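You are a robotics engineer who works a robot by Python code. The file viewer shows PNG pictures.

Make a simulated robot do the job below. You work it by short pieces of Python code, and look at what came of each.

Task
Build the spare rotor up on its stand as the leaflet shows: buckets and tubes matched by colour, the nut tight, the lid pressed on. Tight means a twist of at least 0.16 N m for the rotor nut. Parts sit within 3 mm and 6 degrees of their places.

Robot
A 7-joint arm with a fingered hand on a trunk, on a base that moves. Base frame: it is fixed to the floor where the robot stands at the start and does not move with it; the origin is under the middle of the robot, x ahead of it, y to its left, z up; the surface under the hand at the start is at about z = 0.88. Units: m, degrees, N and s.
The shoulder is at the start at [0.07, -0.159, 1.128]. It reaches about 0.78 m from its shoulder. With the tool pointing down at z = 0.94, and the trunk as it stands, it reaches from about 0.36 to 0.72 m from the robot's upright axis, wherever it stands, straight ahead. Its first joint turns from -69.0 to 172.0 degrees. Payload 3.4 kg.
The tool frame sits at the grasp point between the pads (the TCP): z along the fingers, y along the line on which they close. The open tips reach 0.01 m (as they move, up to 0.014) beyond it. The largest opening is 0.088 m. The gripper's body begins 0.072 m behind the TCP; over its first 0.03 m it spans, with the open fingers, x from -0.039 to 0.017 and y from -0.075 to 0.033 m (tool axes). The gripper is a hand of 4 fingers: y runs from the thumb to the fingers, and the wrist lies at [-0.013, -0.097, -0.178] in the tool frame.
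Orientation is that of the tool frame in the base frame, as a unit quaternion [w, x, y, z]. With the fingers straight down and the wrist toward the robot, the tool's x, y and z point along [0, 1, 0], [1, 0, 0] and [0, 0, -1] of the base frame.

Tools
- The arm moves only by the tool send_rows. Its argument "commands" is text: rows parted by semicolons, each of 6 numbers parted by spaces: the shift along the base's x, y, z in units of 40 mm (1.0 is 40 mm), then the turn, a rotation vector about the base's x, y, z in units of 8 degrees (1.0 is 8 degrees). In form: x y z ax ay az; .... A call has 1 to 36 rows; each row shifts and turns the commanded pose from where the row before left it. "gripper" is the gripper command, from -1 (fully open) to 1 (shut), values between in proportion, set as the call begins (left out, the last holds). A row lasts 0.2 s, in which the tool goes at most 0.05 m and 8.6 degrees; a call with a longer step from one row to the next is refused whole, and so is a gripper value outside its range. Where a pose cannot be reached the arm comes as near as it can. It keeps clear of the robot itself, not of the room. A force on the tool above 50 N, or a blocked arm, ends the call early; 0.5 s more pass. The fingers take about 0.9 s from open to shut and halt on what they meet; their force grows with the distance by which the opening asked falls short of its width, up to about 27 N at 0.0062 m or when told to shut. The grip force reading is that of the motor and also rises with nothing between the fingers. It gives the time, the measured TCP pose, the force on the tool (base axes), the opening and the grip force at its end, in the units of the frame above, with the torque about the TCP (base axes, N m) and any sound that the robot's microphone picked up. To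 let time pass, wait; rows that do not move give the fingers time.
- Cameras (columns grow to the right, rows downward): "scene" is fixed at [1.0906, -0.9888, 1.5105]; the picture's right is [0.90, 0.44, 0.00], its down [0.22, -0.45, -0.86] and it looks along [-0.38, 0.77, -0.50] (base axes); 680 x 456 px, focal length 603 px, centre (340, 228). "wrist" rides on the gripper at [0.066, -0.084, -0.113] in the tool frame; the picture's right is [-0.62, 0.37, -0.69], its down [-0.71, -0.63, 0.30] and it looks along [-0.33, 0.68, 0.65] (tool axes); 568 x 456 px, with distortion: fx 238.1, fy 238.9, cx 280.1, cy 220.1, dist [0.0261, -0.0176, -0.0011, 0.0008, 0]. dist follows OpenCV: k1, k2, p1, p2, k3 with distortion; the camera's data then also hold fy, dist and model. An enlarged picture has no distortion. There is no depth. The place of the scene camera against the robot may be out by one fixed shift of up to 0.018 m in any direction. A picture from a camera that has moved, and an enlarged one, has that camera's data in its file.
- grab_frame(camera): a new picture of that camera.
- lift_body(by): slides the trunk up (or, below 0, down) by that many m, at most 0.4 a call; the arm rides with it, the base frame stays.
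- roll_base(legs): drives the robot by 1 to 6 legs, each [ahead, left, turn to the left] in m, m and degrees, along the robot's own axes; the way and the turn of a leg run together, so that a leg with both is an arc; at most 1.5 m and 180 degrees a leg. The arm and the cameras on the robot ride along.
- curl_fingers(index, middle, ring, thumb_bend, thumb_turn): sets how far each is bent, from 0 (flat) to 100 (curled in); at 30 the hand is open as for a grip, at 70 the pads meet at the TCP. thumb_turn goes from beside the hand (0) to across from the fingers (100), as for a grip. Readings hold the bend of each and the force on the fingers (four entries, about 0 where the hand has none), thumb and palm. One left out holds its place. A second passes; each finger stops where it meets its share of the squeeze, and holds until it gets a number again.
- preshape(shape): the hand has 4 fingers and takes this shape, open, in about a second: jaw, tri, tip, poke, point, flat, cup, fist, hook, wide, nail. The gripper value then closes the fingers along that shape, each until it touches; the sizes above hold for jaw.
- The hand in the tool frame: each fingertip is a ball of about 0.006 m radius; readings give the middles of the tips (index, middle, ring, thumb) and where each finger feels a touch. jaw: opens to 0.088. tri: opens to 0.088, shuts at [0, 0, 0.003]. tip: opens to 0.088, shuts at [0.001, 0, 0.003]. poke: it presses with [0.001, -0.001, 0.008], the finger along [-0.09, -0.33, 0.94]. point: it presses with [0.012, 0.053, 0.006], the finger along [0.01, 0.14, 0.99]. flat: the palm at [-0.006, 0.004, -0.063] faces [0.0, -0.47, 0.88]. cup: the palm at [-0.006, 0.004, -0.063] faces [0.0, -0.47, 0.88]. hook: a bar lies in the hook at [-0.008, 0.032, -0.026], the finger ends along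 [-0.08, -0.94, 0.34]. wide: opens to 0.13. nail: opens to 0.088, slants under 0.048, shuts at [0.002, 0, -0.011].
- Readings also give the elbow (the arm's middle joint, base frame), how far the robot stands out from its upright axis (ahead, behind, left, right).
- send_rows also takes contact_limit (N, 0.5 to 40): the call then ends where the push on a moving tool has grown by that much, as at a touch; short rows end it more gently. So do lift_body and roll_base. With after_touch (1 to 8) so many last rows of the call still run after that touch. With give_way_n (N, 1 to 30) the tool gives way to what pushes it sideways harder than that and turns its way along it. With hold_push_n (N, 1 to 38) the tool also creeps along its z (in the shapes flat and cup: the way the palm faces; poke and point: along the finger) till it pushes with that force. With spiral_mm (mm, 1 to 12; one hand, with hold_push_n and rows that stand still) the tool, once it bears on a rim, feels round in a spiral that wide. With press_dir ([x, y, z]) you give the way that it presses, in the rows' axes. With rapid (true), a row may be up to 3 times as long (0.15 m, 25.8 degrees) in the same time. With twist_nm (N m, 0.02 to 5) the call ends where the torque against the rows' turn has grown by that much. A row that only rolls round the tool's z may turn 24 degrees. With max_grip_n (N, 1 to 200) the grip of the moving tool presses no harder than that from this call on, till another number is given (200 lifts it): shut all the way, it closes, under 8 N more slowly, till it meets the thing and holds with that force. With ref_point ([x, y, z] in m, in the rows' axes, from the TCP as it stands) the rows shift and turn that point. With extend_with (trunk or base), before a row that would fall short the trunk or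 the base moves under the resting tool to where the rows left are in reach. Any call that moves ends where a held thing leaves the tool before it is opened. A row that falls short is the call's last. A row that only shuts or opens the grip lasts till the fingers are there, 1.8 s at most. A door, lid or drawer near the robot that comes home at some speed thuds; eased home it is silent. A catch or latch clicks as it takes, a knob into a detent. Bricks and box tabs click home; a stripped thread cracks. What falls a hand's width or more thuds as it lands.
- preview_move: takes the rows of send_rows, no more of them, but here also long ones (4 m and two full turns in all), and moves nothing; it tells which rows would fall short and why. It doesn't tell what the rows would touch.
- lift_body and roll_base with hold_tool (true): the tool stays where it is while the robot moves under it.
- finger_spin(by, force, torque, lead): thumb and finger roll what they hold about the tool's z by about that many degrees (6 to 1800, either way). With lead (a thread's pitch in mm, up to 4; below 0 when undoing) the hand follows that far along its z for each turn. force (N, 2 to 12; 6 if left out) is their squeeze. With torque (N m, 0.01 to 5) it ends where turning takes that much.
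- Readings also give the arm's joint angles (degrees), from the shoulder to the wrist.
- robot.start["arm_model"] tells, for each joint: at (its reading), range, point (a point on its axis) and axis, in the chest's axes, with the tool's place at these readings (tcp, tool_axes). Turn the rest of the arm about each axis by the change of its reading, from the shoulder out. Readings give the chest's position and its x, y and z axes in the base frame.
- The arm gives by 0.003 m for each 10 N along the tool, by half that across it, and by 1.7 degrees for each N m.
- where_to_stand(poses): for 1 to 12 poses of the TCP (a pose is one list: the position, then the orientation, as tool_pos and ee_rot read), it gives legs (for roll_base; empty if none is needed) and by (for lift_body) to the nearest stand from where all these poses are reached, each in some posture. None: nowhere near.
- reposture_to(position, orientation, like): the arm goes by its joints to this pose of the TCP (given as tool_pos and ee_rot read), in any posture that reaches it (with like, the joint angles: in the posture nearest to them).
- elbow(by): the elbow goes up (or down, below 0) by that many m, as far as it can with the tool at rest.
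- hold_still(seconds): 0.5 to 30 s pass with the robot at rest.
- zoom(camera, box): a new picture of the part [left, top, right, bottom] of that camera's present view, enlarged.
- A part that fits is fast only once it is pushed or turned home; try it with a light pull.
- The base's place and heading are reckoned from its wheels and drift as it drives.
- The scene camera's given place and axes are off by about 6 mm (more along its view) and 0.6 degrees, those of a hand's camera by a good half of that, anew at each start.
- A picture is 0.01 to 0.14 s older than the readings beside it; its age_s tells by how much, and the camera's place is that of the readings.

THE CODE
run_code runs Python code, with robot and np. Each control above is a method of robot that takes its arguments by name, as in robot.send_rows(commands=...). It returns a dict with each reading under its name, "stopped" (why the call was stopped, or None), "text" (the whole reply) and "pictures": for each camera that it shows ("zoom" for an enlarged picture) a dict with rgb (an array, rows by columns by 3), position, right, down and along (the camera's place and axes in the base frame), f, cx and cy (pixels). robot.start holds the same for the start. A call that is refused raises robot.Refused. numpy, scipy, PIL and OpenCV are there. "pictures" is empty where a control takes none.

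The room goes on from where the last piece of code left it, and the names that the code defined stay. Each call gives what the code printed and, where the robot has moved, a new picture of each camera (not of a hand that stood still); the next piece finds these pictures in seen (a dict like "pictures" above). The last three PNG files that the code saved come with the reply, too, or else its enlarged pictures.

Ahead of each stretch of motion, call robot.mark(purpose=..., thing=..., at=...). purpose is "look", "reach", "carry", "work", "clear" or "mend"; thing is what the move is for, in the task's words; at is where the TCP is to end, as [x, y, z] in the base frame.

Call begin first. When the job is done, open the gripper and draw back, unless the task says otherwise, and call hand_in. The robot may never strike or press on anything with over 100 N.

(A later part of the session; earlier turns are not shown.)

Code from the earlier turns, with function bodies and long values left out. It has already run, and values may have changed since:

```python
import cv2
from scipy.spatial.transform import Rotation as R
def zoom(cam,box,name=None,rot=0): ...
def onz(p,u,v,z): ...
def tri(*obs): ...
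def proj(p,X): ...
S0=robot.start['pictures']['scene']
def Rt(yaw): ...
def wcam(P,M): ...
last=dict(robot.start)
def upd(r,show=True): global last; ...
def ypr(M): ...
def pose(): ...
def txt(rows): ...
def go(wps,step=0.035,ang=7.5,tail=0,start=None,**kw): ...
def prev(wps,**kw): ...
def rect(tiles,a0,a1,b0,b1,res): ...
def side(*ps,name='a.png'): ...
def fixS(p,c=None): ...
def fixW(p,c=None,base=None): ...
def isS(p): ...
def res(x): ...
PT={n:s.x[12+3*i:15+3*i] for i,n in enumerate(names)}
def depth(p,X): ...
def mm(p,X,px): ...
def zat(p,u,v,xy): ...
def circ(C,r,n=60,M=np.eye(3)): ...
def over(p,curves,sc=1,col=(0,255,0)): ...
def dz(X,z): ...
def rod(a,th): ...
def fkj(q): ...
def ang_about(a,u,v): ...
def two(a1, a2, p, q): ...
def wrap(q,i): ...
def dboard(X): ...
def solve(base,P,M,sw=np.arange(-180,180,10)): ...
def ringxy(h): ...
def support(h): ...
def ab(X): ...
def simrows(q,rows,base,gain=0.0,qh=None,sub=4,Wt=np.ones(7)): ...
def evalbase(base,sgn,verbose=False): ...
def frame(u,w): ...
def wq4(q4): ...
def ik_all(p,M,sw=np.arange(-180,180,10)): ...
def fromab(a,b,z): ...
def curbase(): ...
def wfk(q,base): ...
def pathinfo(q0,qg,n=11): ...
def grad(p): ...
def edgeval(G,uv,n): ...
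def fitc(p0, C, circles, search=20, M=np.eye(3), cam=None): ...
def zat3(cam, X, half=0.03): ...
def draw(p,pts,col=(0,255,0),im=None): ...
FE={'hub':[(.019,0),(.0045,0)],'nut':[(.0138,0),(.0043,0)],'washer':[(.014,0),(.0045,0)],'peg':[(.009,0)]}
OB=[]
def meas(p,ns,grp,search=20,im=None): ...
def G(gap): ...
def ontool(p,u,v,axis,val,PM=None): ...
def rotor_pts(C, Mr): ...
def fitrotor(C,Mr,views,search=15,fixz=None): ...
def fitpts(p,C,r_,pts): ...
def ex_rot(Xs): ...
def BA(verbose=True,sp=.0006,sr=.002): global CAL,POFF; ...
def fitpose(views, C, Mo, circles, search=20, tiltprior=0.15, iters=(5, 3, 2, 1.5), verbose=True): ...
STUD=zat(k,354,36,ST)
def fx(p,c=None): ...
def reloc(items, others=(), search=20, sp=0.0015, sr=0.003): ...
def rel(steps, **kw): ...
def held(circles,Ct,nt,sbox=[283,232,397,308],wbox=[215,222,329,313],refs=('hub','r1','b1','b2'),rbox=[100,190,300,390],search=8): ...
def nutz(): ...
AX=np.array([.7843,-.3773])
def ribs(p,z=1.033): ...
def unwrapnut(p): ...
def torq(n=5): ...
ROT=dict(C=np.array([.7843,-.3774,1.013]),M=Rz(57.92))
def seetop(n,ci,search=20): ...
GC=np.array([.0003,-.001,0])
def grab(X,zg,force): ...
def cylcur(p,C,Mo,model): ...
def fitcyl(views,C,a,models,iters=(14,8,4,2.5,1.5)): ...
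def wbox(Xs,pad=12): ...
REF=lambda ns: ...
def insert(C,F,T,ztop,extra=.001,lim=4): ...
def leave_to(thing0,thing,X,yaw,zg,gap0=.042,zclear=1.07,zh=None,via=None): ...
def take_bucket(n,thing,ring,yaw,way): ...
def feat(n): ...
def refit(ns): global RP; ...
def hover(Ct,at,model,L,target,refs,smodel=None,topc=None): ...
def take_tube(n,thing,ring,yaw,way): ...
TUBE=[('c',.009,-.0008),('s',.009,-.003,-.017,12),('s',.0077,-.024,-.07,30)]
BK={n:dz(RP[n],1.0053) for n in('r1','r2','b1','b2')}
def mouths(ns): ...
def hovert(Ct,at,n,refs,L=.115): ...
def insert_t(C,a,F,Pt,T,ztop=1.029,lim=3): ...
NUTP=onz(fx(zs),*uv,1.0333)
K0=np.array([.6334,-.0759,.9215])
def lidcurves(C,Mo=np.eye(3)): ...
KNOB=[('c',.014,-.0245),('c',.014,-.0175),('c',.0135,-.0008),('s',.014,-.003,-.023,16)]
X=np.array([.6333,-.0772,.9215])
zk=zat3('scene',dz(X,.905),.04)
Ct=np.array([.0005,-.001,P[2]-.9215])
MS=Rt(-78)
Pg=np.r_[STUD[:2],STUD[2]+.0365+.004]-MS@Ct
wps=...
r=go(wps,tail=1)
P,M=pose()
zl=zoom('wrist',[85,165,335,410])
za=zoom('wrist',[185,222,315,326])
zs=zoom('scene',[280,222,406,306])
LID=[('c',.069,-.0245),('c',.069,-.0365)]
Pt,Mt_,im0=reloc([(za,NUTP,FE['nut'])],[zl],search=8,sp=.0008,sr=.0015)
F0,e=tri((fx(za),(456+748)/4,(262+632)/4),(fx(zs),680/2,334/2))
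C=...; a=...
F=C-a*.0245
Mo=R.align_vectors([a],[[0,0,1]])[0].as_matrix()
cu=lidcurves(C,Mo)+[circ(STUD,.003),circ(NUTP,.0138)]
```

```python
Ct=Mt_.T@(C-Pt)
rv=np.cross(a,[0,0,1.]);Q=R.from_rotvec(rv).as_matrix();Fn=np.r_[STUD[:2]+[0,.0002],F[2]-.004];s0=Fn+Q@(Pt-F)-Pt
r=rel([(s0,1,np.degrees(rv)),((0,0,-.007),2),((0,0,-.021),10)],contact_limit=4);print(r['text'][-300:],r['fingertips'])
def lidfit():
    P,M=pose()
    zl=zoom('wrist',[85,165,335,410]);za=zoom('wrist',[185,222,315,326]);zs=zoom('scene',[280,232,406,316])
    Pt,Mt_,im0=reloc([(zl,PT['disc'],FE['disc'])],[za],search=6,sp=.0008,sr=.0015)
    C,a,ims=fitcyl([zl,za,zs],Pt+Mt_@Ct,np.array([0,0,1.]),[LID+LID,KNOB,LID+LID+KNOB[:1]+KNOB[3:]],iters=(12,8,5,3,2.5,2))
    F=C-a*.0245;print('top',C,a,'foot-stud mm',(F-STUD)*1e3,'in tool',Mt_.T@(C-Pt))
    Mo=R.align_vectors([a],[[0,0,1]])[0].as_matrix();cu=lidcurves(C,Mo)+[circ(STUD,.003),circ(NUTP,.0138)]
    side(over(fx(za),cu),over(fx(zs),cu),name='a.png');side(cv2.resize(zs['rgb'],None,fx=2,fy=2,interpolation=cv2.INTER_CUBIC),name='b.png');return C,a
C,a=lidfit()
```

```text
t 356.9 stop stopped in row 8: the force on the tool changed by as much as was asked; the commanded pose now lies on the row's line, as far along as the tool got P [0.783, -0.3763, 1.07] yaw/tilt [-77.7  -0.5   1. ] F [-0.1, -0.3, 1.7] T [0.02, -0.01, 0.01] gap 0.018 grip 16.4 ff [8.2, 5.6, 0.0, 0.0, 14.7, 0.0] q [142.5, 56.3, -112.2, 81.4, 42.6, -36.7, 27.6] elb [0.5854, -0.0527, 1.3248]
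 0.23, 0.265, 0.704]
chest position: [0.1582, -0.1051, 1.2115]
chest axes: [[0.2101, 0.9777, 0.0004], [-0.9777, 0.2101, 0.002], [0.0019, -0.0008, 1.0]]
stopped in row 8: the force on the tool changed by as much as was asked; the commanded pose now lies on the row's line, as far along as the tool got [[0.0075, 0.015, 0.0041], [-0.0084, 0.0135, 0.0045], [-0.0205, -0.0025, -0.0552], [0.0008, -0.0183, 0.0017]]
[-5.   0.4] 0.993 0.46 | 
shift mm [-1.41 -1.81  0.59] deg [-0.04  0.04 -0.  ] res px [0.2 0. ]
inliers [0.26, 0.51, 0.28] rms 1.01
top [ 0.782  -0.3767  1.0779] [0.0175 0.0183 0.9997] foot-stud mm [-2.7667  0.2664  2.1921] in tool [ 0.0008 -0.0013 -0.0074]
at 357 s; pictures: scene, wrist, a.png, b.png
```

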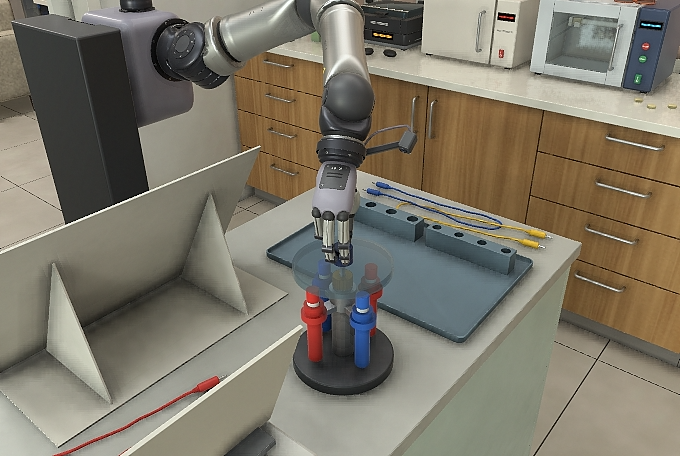

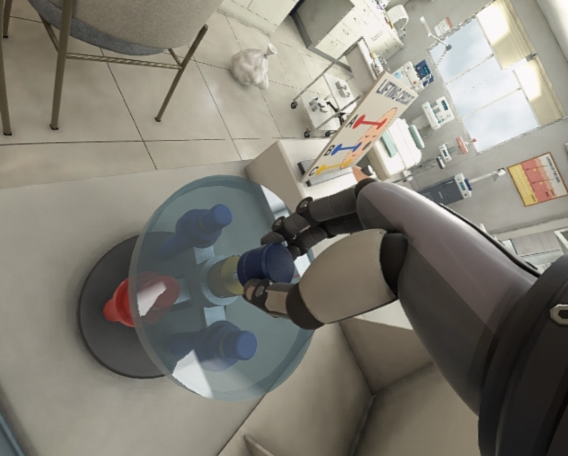

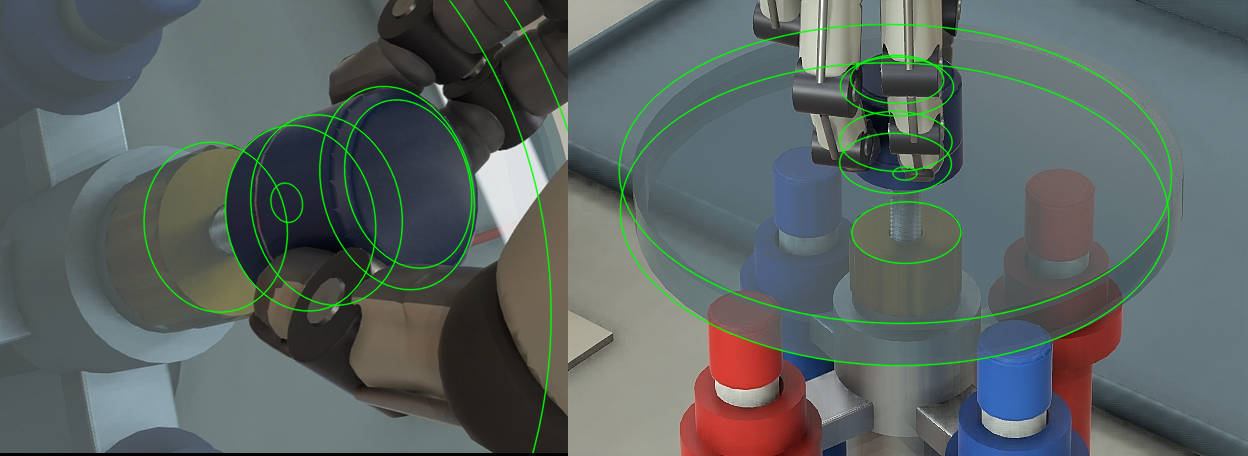

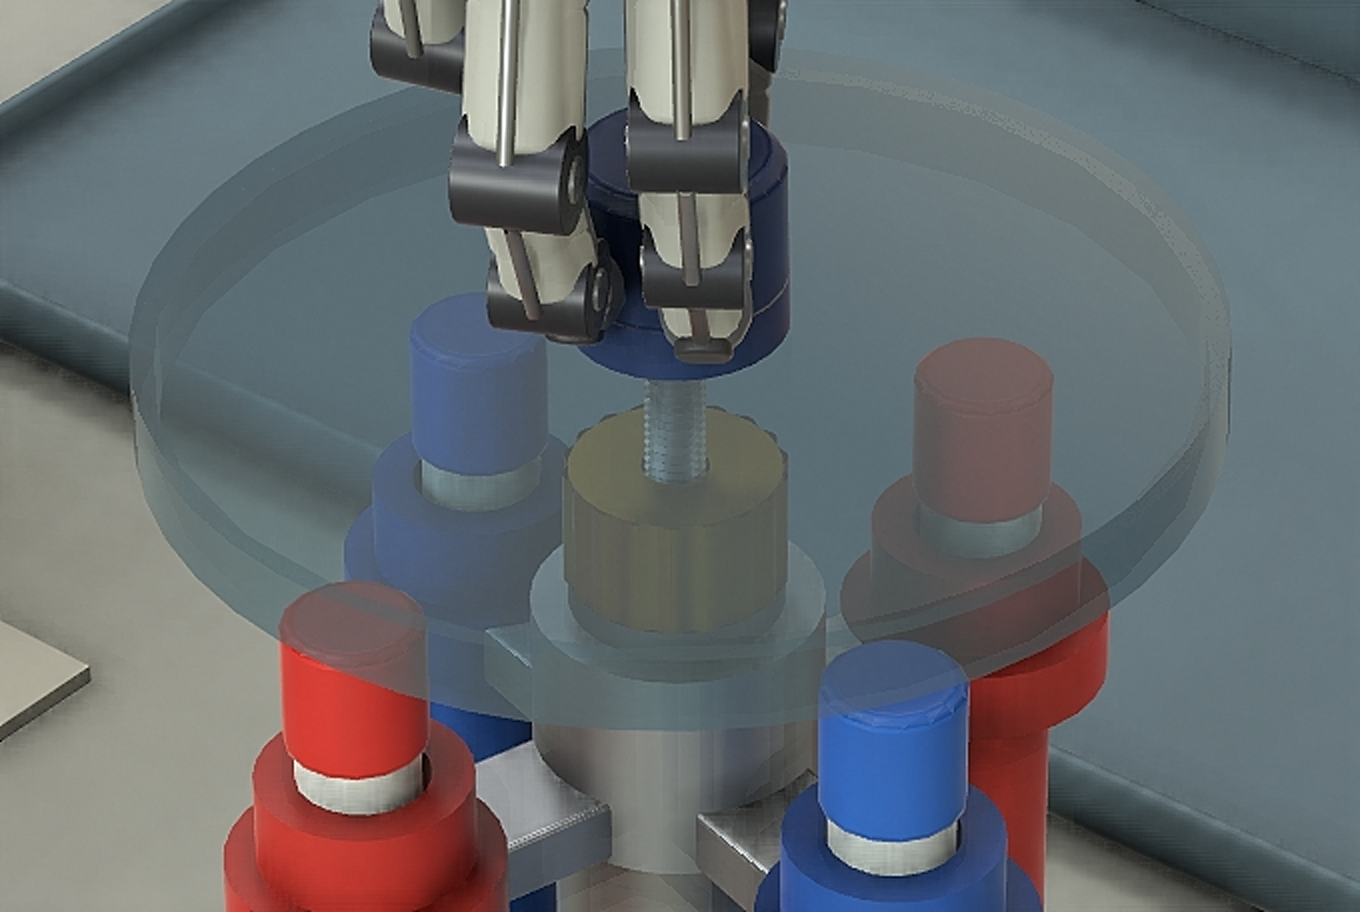

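```python
zl=zoom('wrist',[85,165,335,410]);za=zoom('wrist',[185,222,315,326]);zs=zoom('scene',[280,232,406,316])
Pt,Mt_,im0=reloc([(za,NUTP,FE['nut'][:1]),(za,ROT['C'],FE['hub'][:1])],[zl],search=10,sp=.0008,sr=.0015);side(im0[0],name='c.png')
F0,e=tri((fx(za),301.5,222),(fx(zs),678/2,317/2));print(F0,e)
C,a,ims=fitcyl([zl,za,zs],F0+[0,0,.0245],np.array([0,0,1.]),[LID+LID,KNOB,LID+LID+KNOB[:1]+KNOB[3:]],iters=(8,5,3,2.5,2))
F=C-a*.0245;print('top',C,a,'socket-stud mm',(F-STUD)*1e3,'in tool',Mt_.T@(C-Pt))
Mo=R.align_vectors([a],[[0,0,1]])[0].as_matrix();cu=lidcurves(C,Mo)+[circ(STUD,.003),circ(NUTP,.0138)]
side(over(fx(za),cu,2),name='a.png');side(over(fx(zs),cu,2),name='b.png')
```

```text
[-0.4  5.3] 1.002 0.5 | [-1.6  3.3] 0.997 0.62 | 
shift mm [ 0.45 -0.71 -0.12] deg [0.   0.07 0.  ] res px [-0.5 -0.8  0.5  0.8]
[ 0.7834 -0.3742  1.0535] [0.0001, 0.0001]
inliers [0.52, 0.43, 0.54] rms 0.9
top [ 0.7834 -0.3754  1.078 ] [-0.0196 -0.0081  0.9998] socket-stud mm [-0.4739  2.15    2.2323] in tool [ 0.0004 -0.0015 -0.0081]
at 357 s; pictures: c.png, a.png, b.png
```

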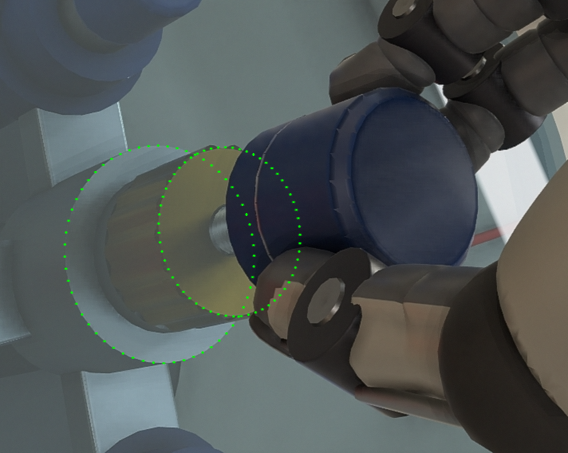

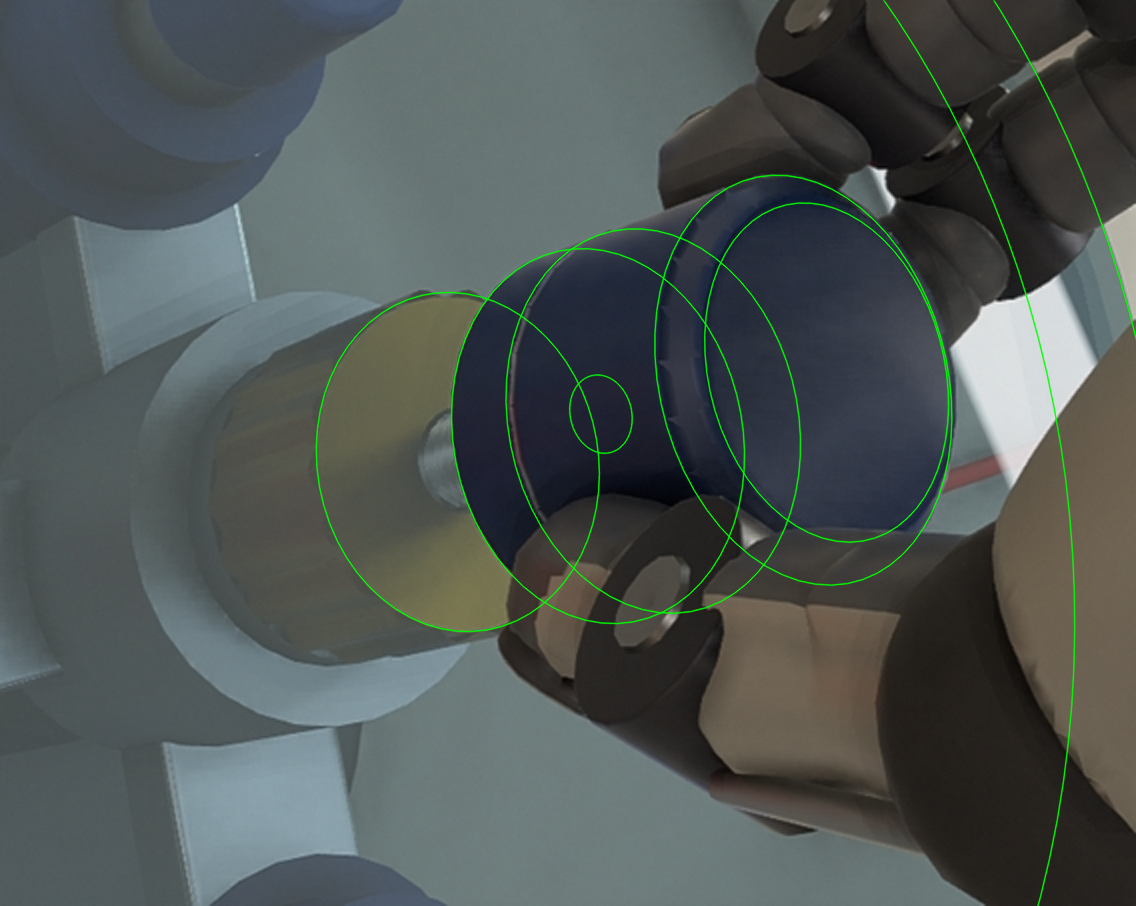

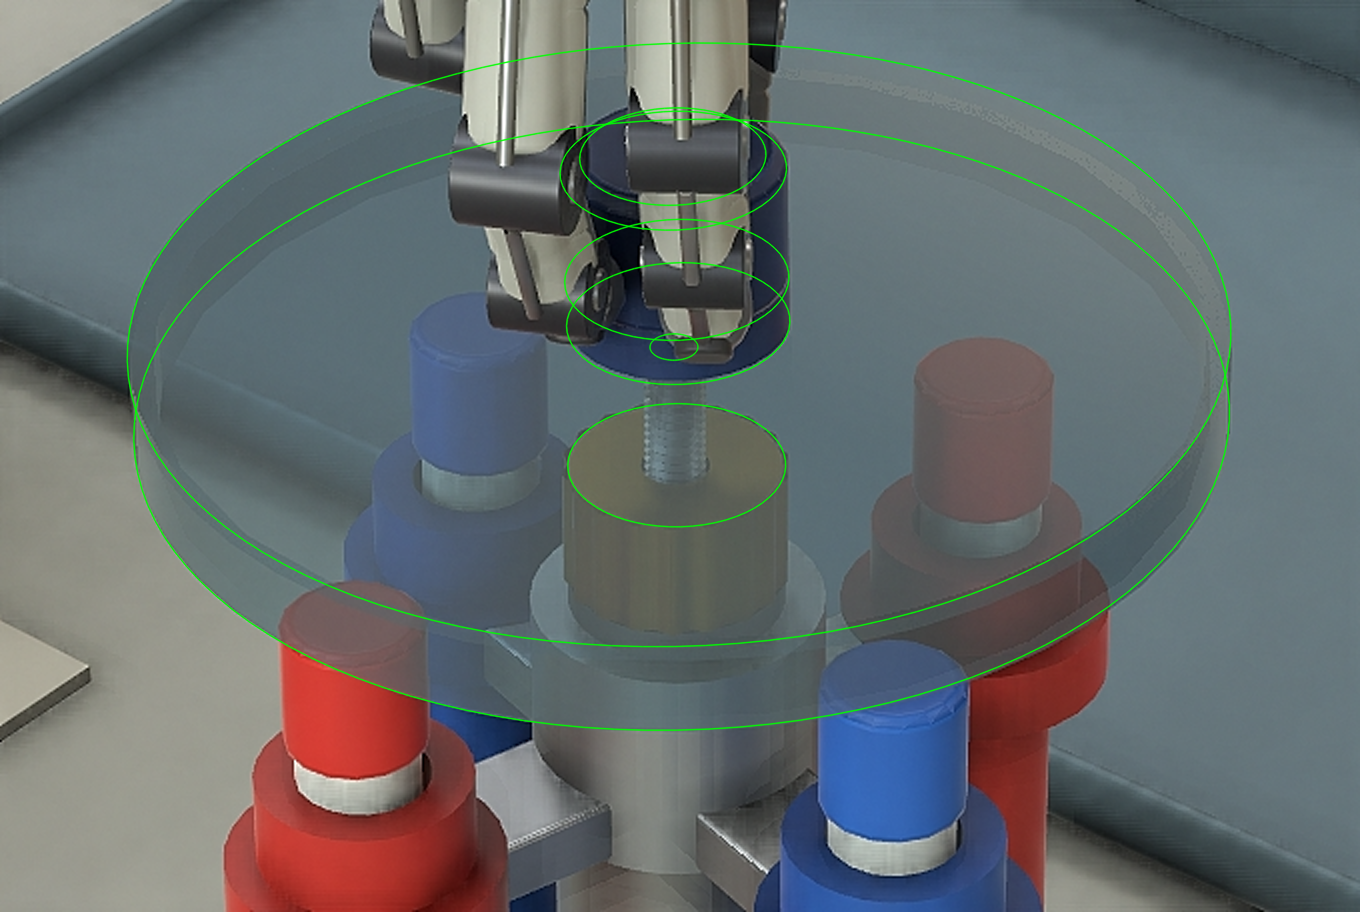

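```python
Ct=Mt_.T@(C-Pt)
r=rel([((.0005,-.0018,.0008),1),((0,0,0),1),((0,0,-.016),8)],contact_limit=6);print(r['text'][-200:],r['fingertips'])
def lidfit(F0=None):
    zl=zoom('wrist',[85,165,335,410]);za=zoom('wrist',[185,222,315,326]);zs=zoom('scene',[280,232,406,316])
    Pt,Mt_,im0=reloc([(za,ROT['C'],FE['hub'][:1])],[zl],search=10,sp=.0008,sr=.0015)
    C=Pt+Mt_@Ct
    ob=[(fx(p),)+tuple(fitc(p,C,[(.069,-.0245),(.069,-.0365)],18)[0]) for p in(zl,zs)];C,e=tri(*ob);print('init',C,e)
    C,a,ims=fitcyl([zl,za,zs],C,np.array([0,0,1.]),[LID+LID,KNOB,LID+LID+KNOB[:1]+KNOB[3:]],iters=(8,5,3,2.5,2))
    F=C-a*.0245;print('top',C,a,'foot-stud mm',(F-STUD)*1e3,'in tool',Mt_.T@(C-Pt))
    Mo=R.align_vectors([a],[[0,0,1]])[0].as_matrix();cu=lidcurves(C,Mo)+[circ(NUTP,.0138)]
    side(over(fx(za),cu),over(fx(zs),cu),name='a.png');side(cv2.resize(zs['rgb'],None,fx=2,fy=2,interpolation=cv2.INTER_CUBIC),name='b.png');return C,a
C,a=lidfit()
```

```text
t 359.4 stop stopped in row 10: the force on the tool changed by as much as was asked; the commanded pose now lies on the row's line, as far along as the tool got P [0.783, -0.3789, 1.0602] yaw/tilt [-77.7  -0.3   0.9] F [0.0, -0.4, 1.1] T [0.04, 0.02, -0.02] gap 0.0191 grip 15.7 ff [9.7, 9.5, 0.1, 0.1, 16.0, 0.1] q [142.4, 57.5, -111.4, 80.7, 42.6, -35.9, 28.0] elb [0.5843, -0.0531, 1.3188]
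, [-0.9777, 0.2101, 0.002], [0.0019, -0.001, 1.0]]
stopped in row 10: the force on the tool changed by as much as was asked; the commanded pose now lies on the row's line, as far along as the tool got [[0.0074, 0.0142, 0.0026], [-0.0067, 0.0141, 0.0031], [-0.0205, -0.0025, -0.0552], [-0.0001, -0.0184, 0.0013]]
[ 7.6 -0. ] 0.999 0.65 | 
shift mm [ 0.76  0.77 -0.64] deg [ 0.01 -0.01 -0.  ] res px [-0. -0.]
init [ 0.7848 -0.3766  1.0689] [0.0004, 0.0004]
inliers [0.3, 0.47, 0.5] rms 0.97
top [ 0.7844 -0.3773  1.0696] [-0.0005 -0.0144  0.9999] foot-stud mm [ 0.0915  0.4038 -6.18  ] in tool [ 0.001  -0.0006 -0.01  ]
at 359 s; pictures: scene, wrist, a.png, b.png
```

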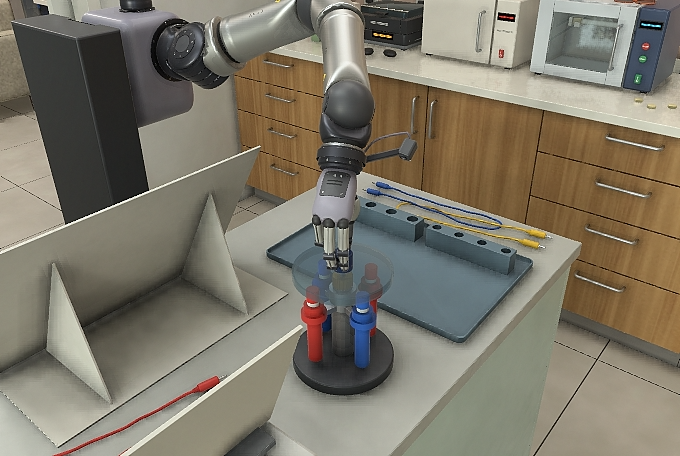

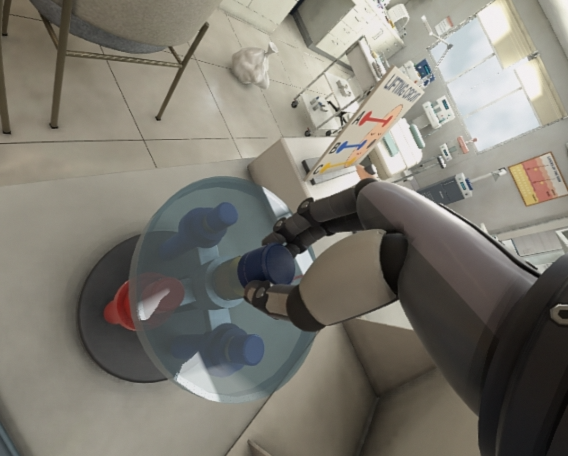

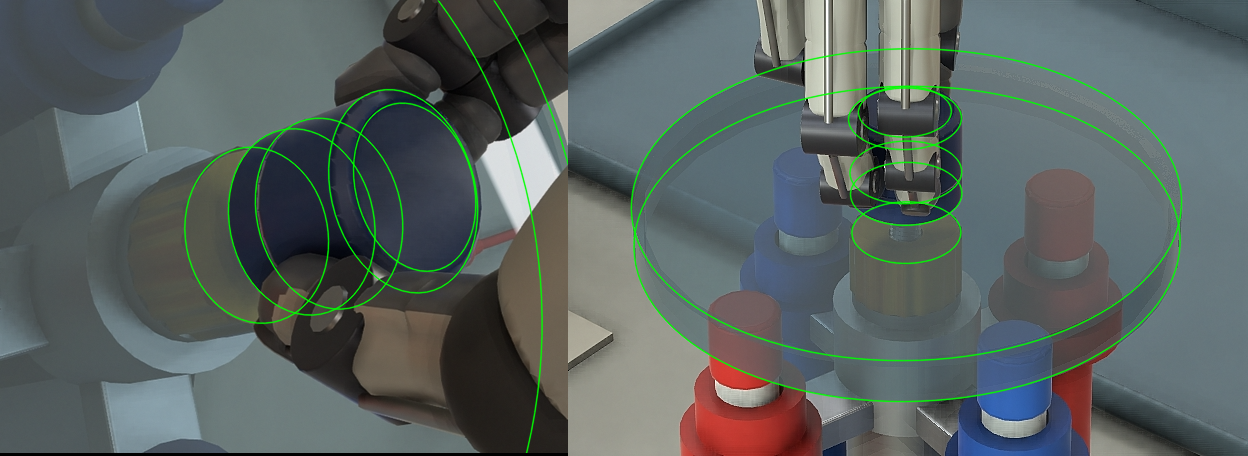

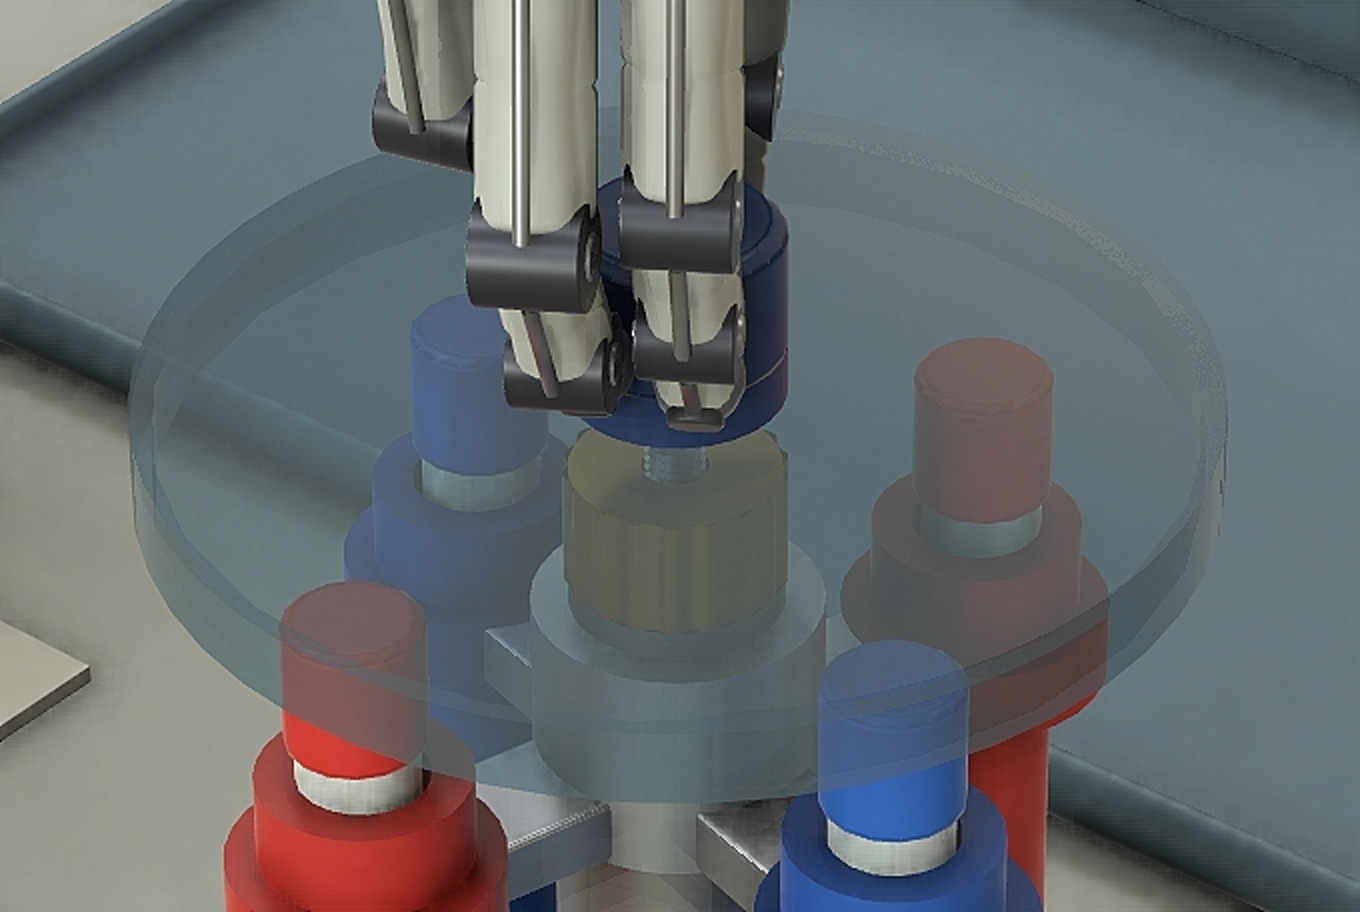

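```python
C_before=C.copy()
robot.mark(purpose='work',thing='lid',at=[float(STUD[0]),float(STUD[1]),1.057])
r=rel([((0,0,-.013),13)],contact_limit=20,gripper=1,max_grip_n=26);print(r['text'])
Ct=np.array([.001,-.0006,-.010]);C,a=lidfit();print('went',(C-C_before)*1e3)
```

```text
t 362.4 stop None P [0.7832, -0.3792, 1.0576] yaw/tilt [-77.6  -0.9   1.2] F [-0.2, -0.2, 18.0] T [0.01, 0.02, -0.08] gap 0.0175 grip 26.1 ff [14.6, 17.0, 0.0, 0.0, 28.5, 0.1] q [141.9, 58.0, -110.5, 80.6, 42.5, -34.7, 28.5] elb [0.5856, -0.0516, 1.3186]
time_s: 362.4
tool_pos: [0.7832, -0.3792, 1.0576]
ee_rot: [0.007, 0.994, 0.108, 0.011]
force: [-0.2, -0.2, 18.0]
wrist_torque: [0.01, 0.02, -0.08]
finger_gap: 0.0175
grip_force: 26.1
shape: tri
bend: [63.0, 63.0, 100.0, 58.0, 100.0]
finger forces: [14.6, 17.0, 0.0, 0.0, 28.5, 0.1]
fingertips: [[0.0085, 0.0136, 0.003], [-0.006, 0.0134, 0.0039], [-0.0205, -0.0025, -0.0552], [0.0004, -0.0179, 0.002]]
touch: [[0.007, 0.0111, 0.0033], [-0.0041, 0.0129, 0.0044], -, [0.0002, -0.0149, 0.0019]]
joint angles: [141.9, 58.0, -110.5, 80.6, 42.5, -34.7, 28.5]
elbow: [0.5856, -0.0516, 1.3186]
joints allow a turn about the tool's z of: [60.0, -20.0]
trunk travel left (down, up): [-0.835, 0.005]
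robot x, y, heading: [0.1554, -0.1078, 77.9]
stands out: [0.254, 0.23, 0.265, 0.704]
chest position: [0.154, -0.1049, 1.2126]
chest axes: [[0.2102, 0.9777, 0.0002], [-0.9777, 0.2102, -0.0013], [-0.0014, 0.0001, 1.0]]
heard: snap
[ 1.8 -1.9] 0.993 0.73 | 
shift mm [-0.07  0.37 -0.2 ] deg [0. 0. 0.] res px [-0.  0.]
init [ 0.7842 -0.3761  1.0672] [0.0004, 0.0004]
inliers [0.52, 0.51, 0.47] rms 0.82
top [ 0.784  -0.3769  1.0684] [-0.0021 -0.0004  1.    ] foot-stud mm [-0.3138  0.4718 -7.3768] in tool [ 0.0015 -0.0015 -0.011 ]
went [-0.4439  0.4118 -1.1943]
at 362 s; pictures: scene, wrist, a.png, b.png
```

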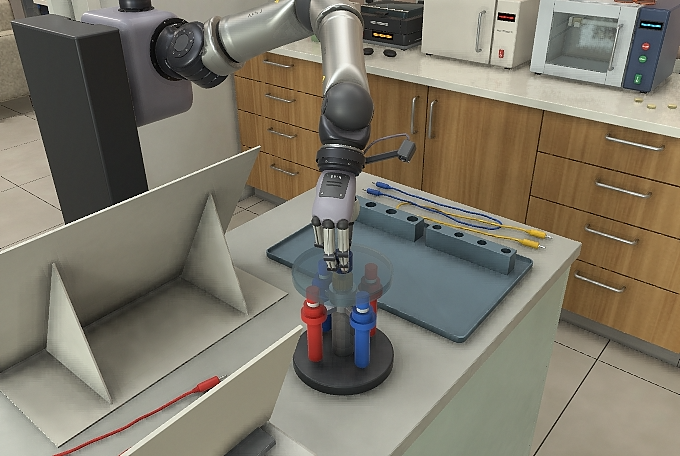

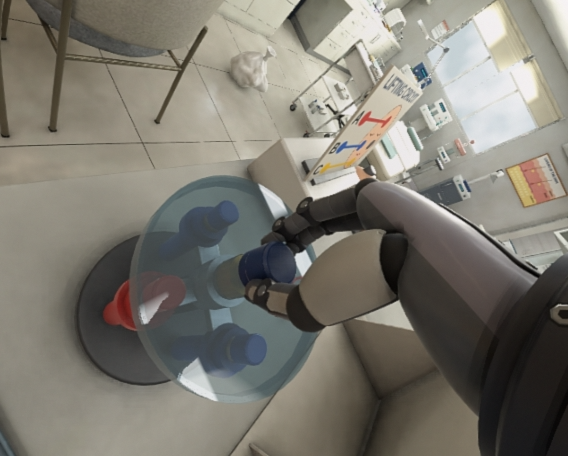

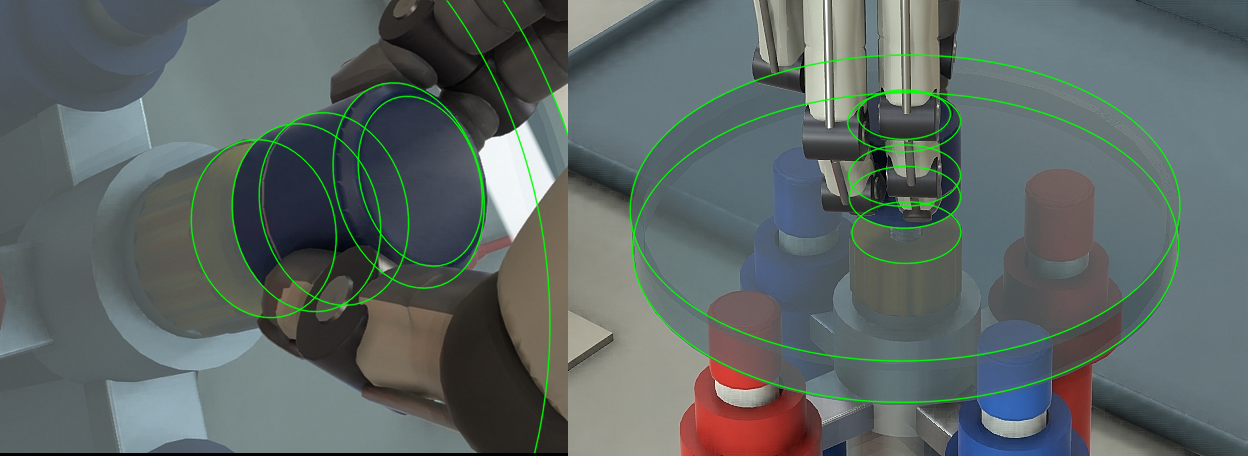

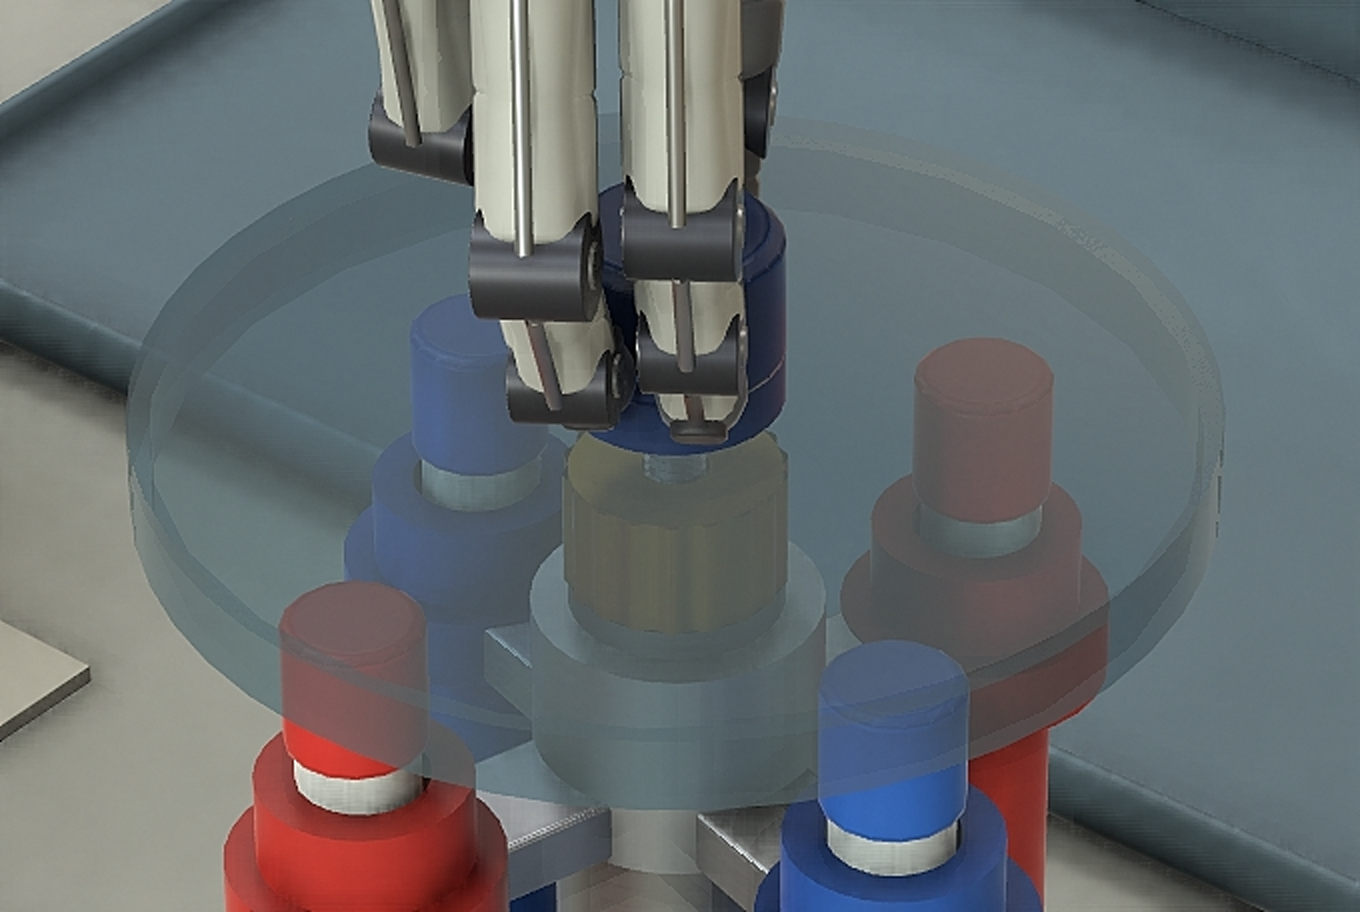

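```python
C_home=C.copy()
r=rel([((0,0,.002),1),((0,0,0),2)]);fz=r.get('mean force',r['force'])[2];print(fz)
for i in range(3):
    if fz<-2.2: break
    d=min((fz+3.0)/2.0/1000,.009)
    r=rel([((0,0,d),max(1,int(np.ceil(d/.002)))),((0,0,0),3)]);fz=r.get('mean force',r['force'])[2];print(d,fz,r.get('heard'))
C,a=lidfit();print('moved',(C-C_home)*1e3)
```

```text
t 363.1 stop None P [0.7832, -0.3792, 1.0577] yaw/tilt [-77.7  -0.8   1.2] F [-0.8, -0.6, 15.1] T [0.03, -0.01, -0.11] gap 0.0174 grip 26.1 ff [14.5, 17.2, 0.1, 0.0, 28.1, 0.0] q [141.9, 57.9, -110.6, 80.7, 42.5, -34.9, 28.6] elb [0.5856, -0.0519, 1.3155]
16.15
t 364.8 stop None P [0.7835, -0.3786, 1.0597] yaw/tilt [-77.8  -0.3   1. ] F [-0.7, -0.3, 2.9] T [-0.03, 0.05, -0.06] gap 0.0172 grip 26.0 ff [13.6, 16.3, 0.0, 0.0, 26.4, 0.0] q [142.3, 57.6, -111.1, 80.9, 42.6, -35.6, 28.2] elb [0.5875, -0.0515, 1.3189]
0.009 2.32 None
t 365.9 stop None P [0.7835, -0.3786, 1.0601] yaw/tilt [-77.8  -0.3   0.9] F [-1.6, 0.5, -1.7] T [-0.04, 0.01, -0.05] gap 0.0165 grip 26.0 ff [13.2, 15.7, 0.0, 0.1, 25.8, 0.0] q [142.3, 57.4, -111.2, 81.0, 42.6, -35.7, 28.1] elb [0.5854, -0.0533, 1.3213]
0.00266 -1.14 None
t 366.8 stop None P [0.7823, -0.3786, 1.06] yaw/tilt [-77.8  -0.3   0.9] F [-1.3, -1.3, -4.2] T [-0.02, 0.01, -0.09] gap 0.0167 grip 25.8 ff [13.4, 15.7, 0.0, 0.1, 25.0, 0.1] q [142.2, 57.2, -111.2, 81.3, 42.6, -35.6, 28.1] elb [0.5852, -0.0515, 1.3204]
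0.00093 -4.65 None
[2.6 8. ] 0.998 0.63 | 
shift mm [ 1.32 -0.49 -0.  ] deg [-0.   -0.01 -0.  ] res px [-0. -0.]
init [ 0.7841 -0.3768  1.068 ] [0.0, 0.0]
inliers [0.55, 0.48, 0.48] rms 0.86
top [ 0.784  -0.3769  1.0684] [-0.0027 -0.0007  1.    ] foot-stud mm [-0.2704  0.5301 -7.3524] in tool [ 0.001  -0.002  -0.0084]
moved [0.0289 0.051  0.0244]
at 367 s; pictures: scene, wrist, a.png, b.png
```

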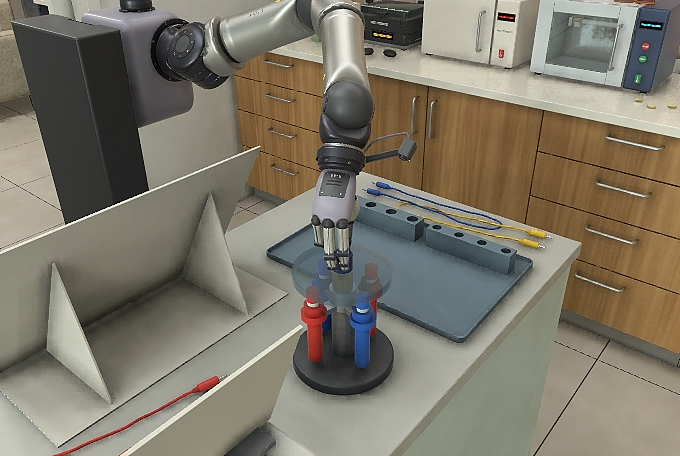

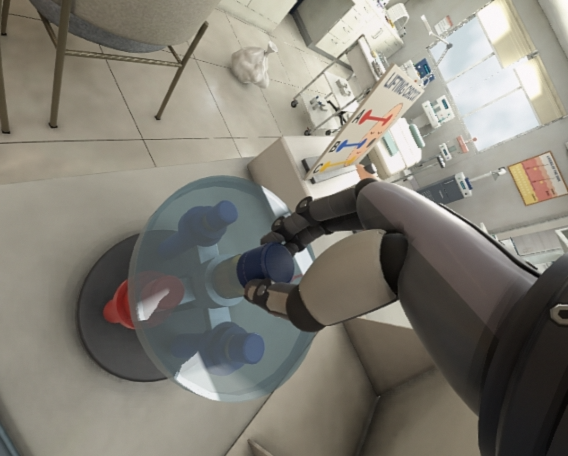

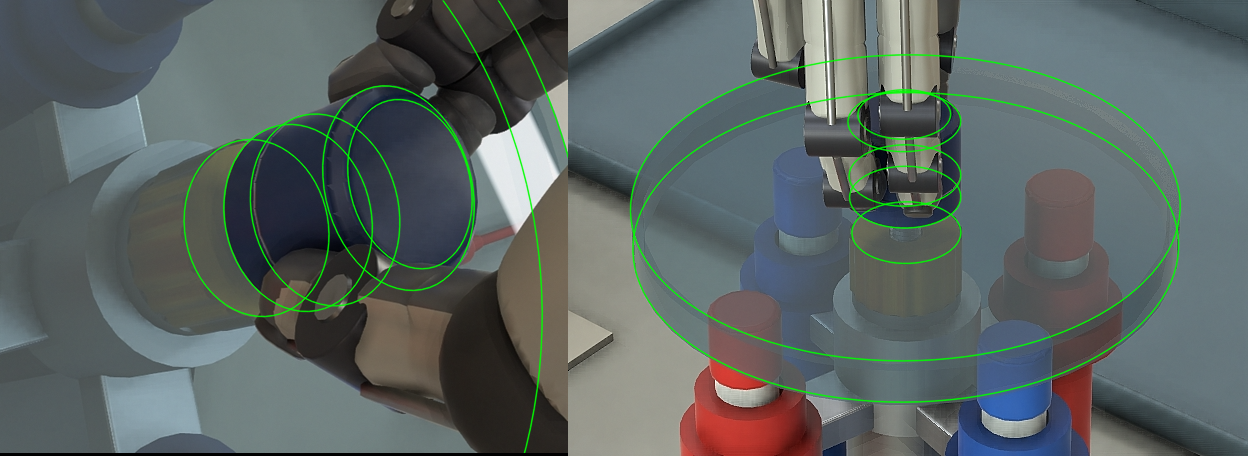

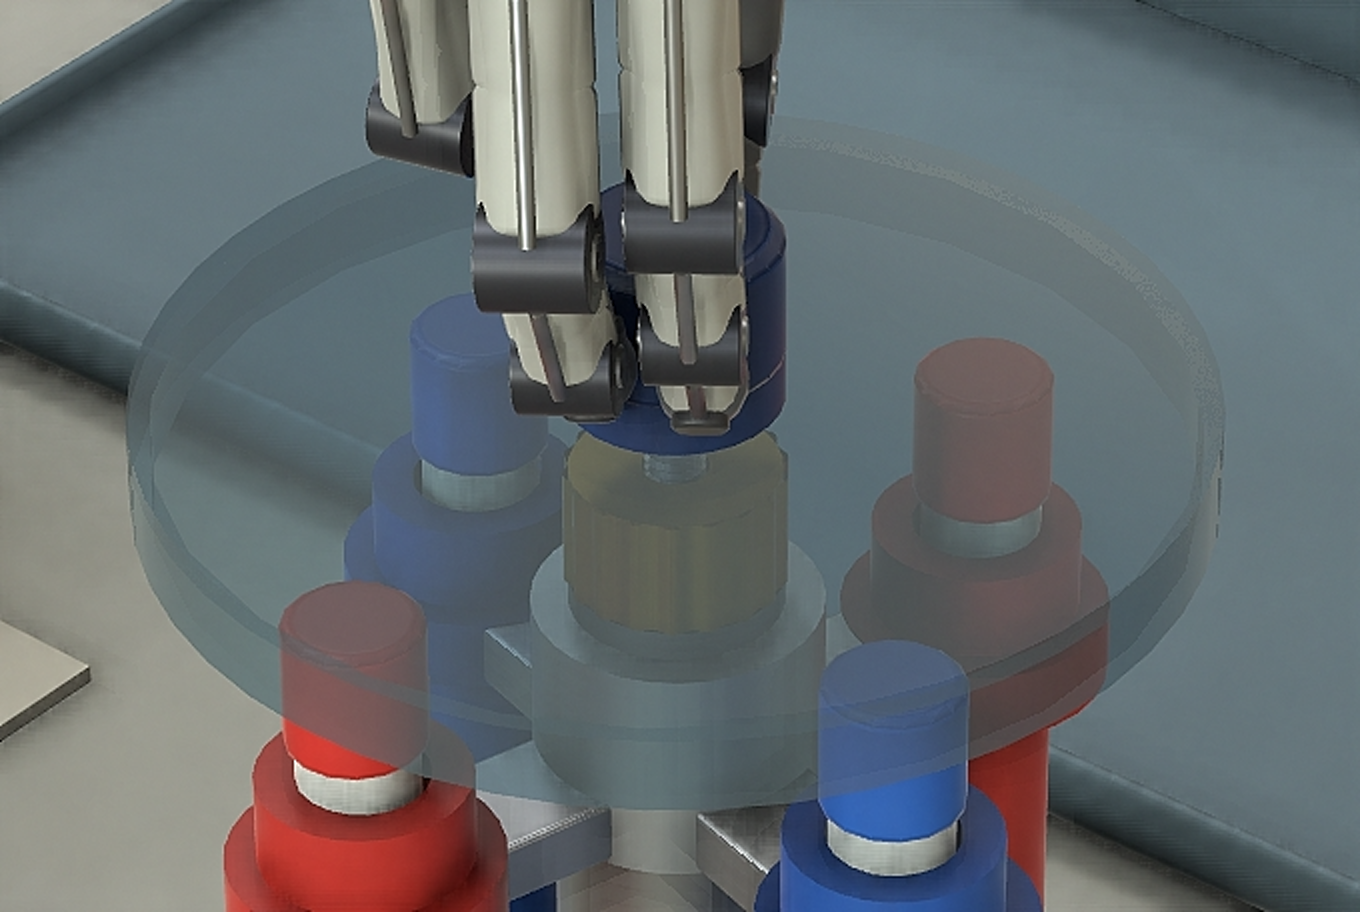

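```python
P,M=pose()
robot.mark(purpose='clear',thing='lid',at=[.76,-.2,1.13])
upd(robot.send_rows(commands='0 0 0 0 0 0',gripper=G(.05)))
wps=[(P+[0,0,.04],M,.02),((.775,-.32,1.125),Rt(-78)),((.76,-.2,1.13),Rt(-78))]
r=go(wps,gripper=-1);print(r.get('heard'))
zf=zoom('scene',[270,235,420,400],'a.png');zs=zoom('scene',[283,245,397,321],'b.png')
uv,s,ok,cv=fitc(zs,C,[(.069,-.0245),(.069,-.0365)],10);print('lid px off',uv-proj(fx(zs),C),ok)
zd=zoom('scene',[285,250,405,400]);uv,s,ok,cv=fitc(zd,PT['disc'],FE['disc'],8);print('disc',uv,[o[2] for o in OB if o[0]=='disc'][0])
zs2_=zoom('scene',[275,250,405,337])
for n in('r1','r2','b1','b2'):
    Ctop,a_,ims=fitcyl([zs2_],dz(BK[n],1.029),np.array([0,0,1.]),[TUBE[:2]],iters=(8,5,3,2));X=onz(fx(zs2_),*proj(fx(zs2_),Ctop),1.029);print(n,X,'radius',np.linalg.norm(X[:2]-AX).round(4),'heading',(np.degrees(np.arctan2(*(X[:2]-AX)[::-1]))%90).round(1))
S1=robot.grab_frame(camera='scene')['pictures']['scene'];side(S0,S1,name='c.png')
```

```text
t 369.1 stop None P [0.7817, -0.3787, 1.0583] yaw/tilt [-77.5  -0.3   1. ] F [0.3, 0.4, 0.5] T [0.02, 0.0, 0.01] gap 0.0491 grip 0.1 ff [0.0, 0.0, 0.0, 0.0, 0.1, 0.0] q [142.5, 57.1, -111.2, 81.5, 42.7, -35.3, 27.7] elb [0.5852, -0.0515, 1.3204]
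t 371.7 stop None P [0.7618, -0.1975, 1.1318] yaw/tilt [-78.2   0.2   0.3] F [-0.2, -0.7, 0.5] T [0.0, 0.0, -0.02] gap 0.0865 grip 0.1 ff [0.0, 0.0, 0.1, 0.0, 0.1, 0.0] q [123.8, 26.1, -100.0, 99.3, 37.5, -49.3, 41.3] elb [0.5098, 0.0925, 1.35]
None
lid px off [0.5607 1.401 ] 0.475
disc [333.7362 304.8257] [333.5571 304.9676]
inliers [0.86] rms 0.47
r1 [ 0.8075 -0.334   1.029 ] radius 0.0491 heading 61.8
inliers [0.86] rms 0.49
r2 [ 0.7613 -0.4197  1.029 ] radius 0.0483 heading 61.5
inliers [0.93] rms 0.7
b1 [ 0.7432 -0.3535  1.029 ] radius 0.0475 heading 60.0
inliers [0.85] rms 0.69
b2 [ 0.8259 -0.4001  1.029 ] radius 0.0474 heading 61.3
at 372 s; pictures: scene, wrist, a.png, b.png, c.png
```

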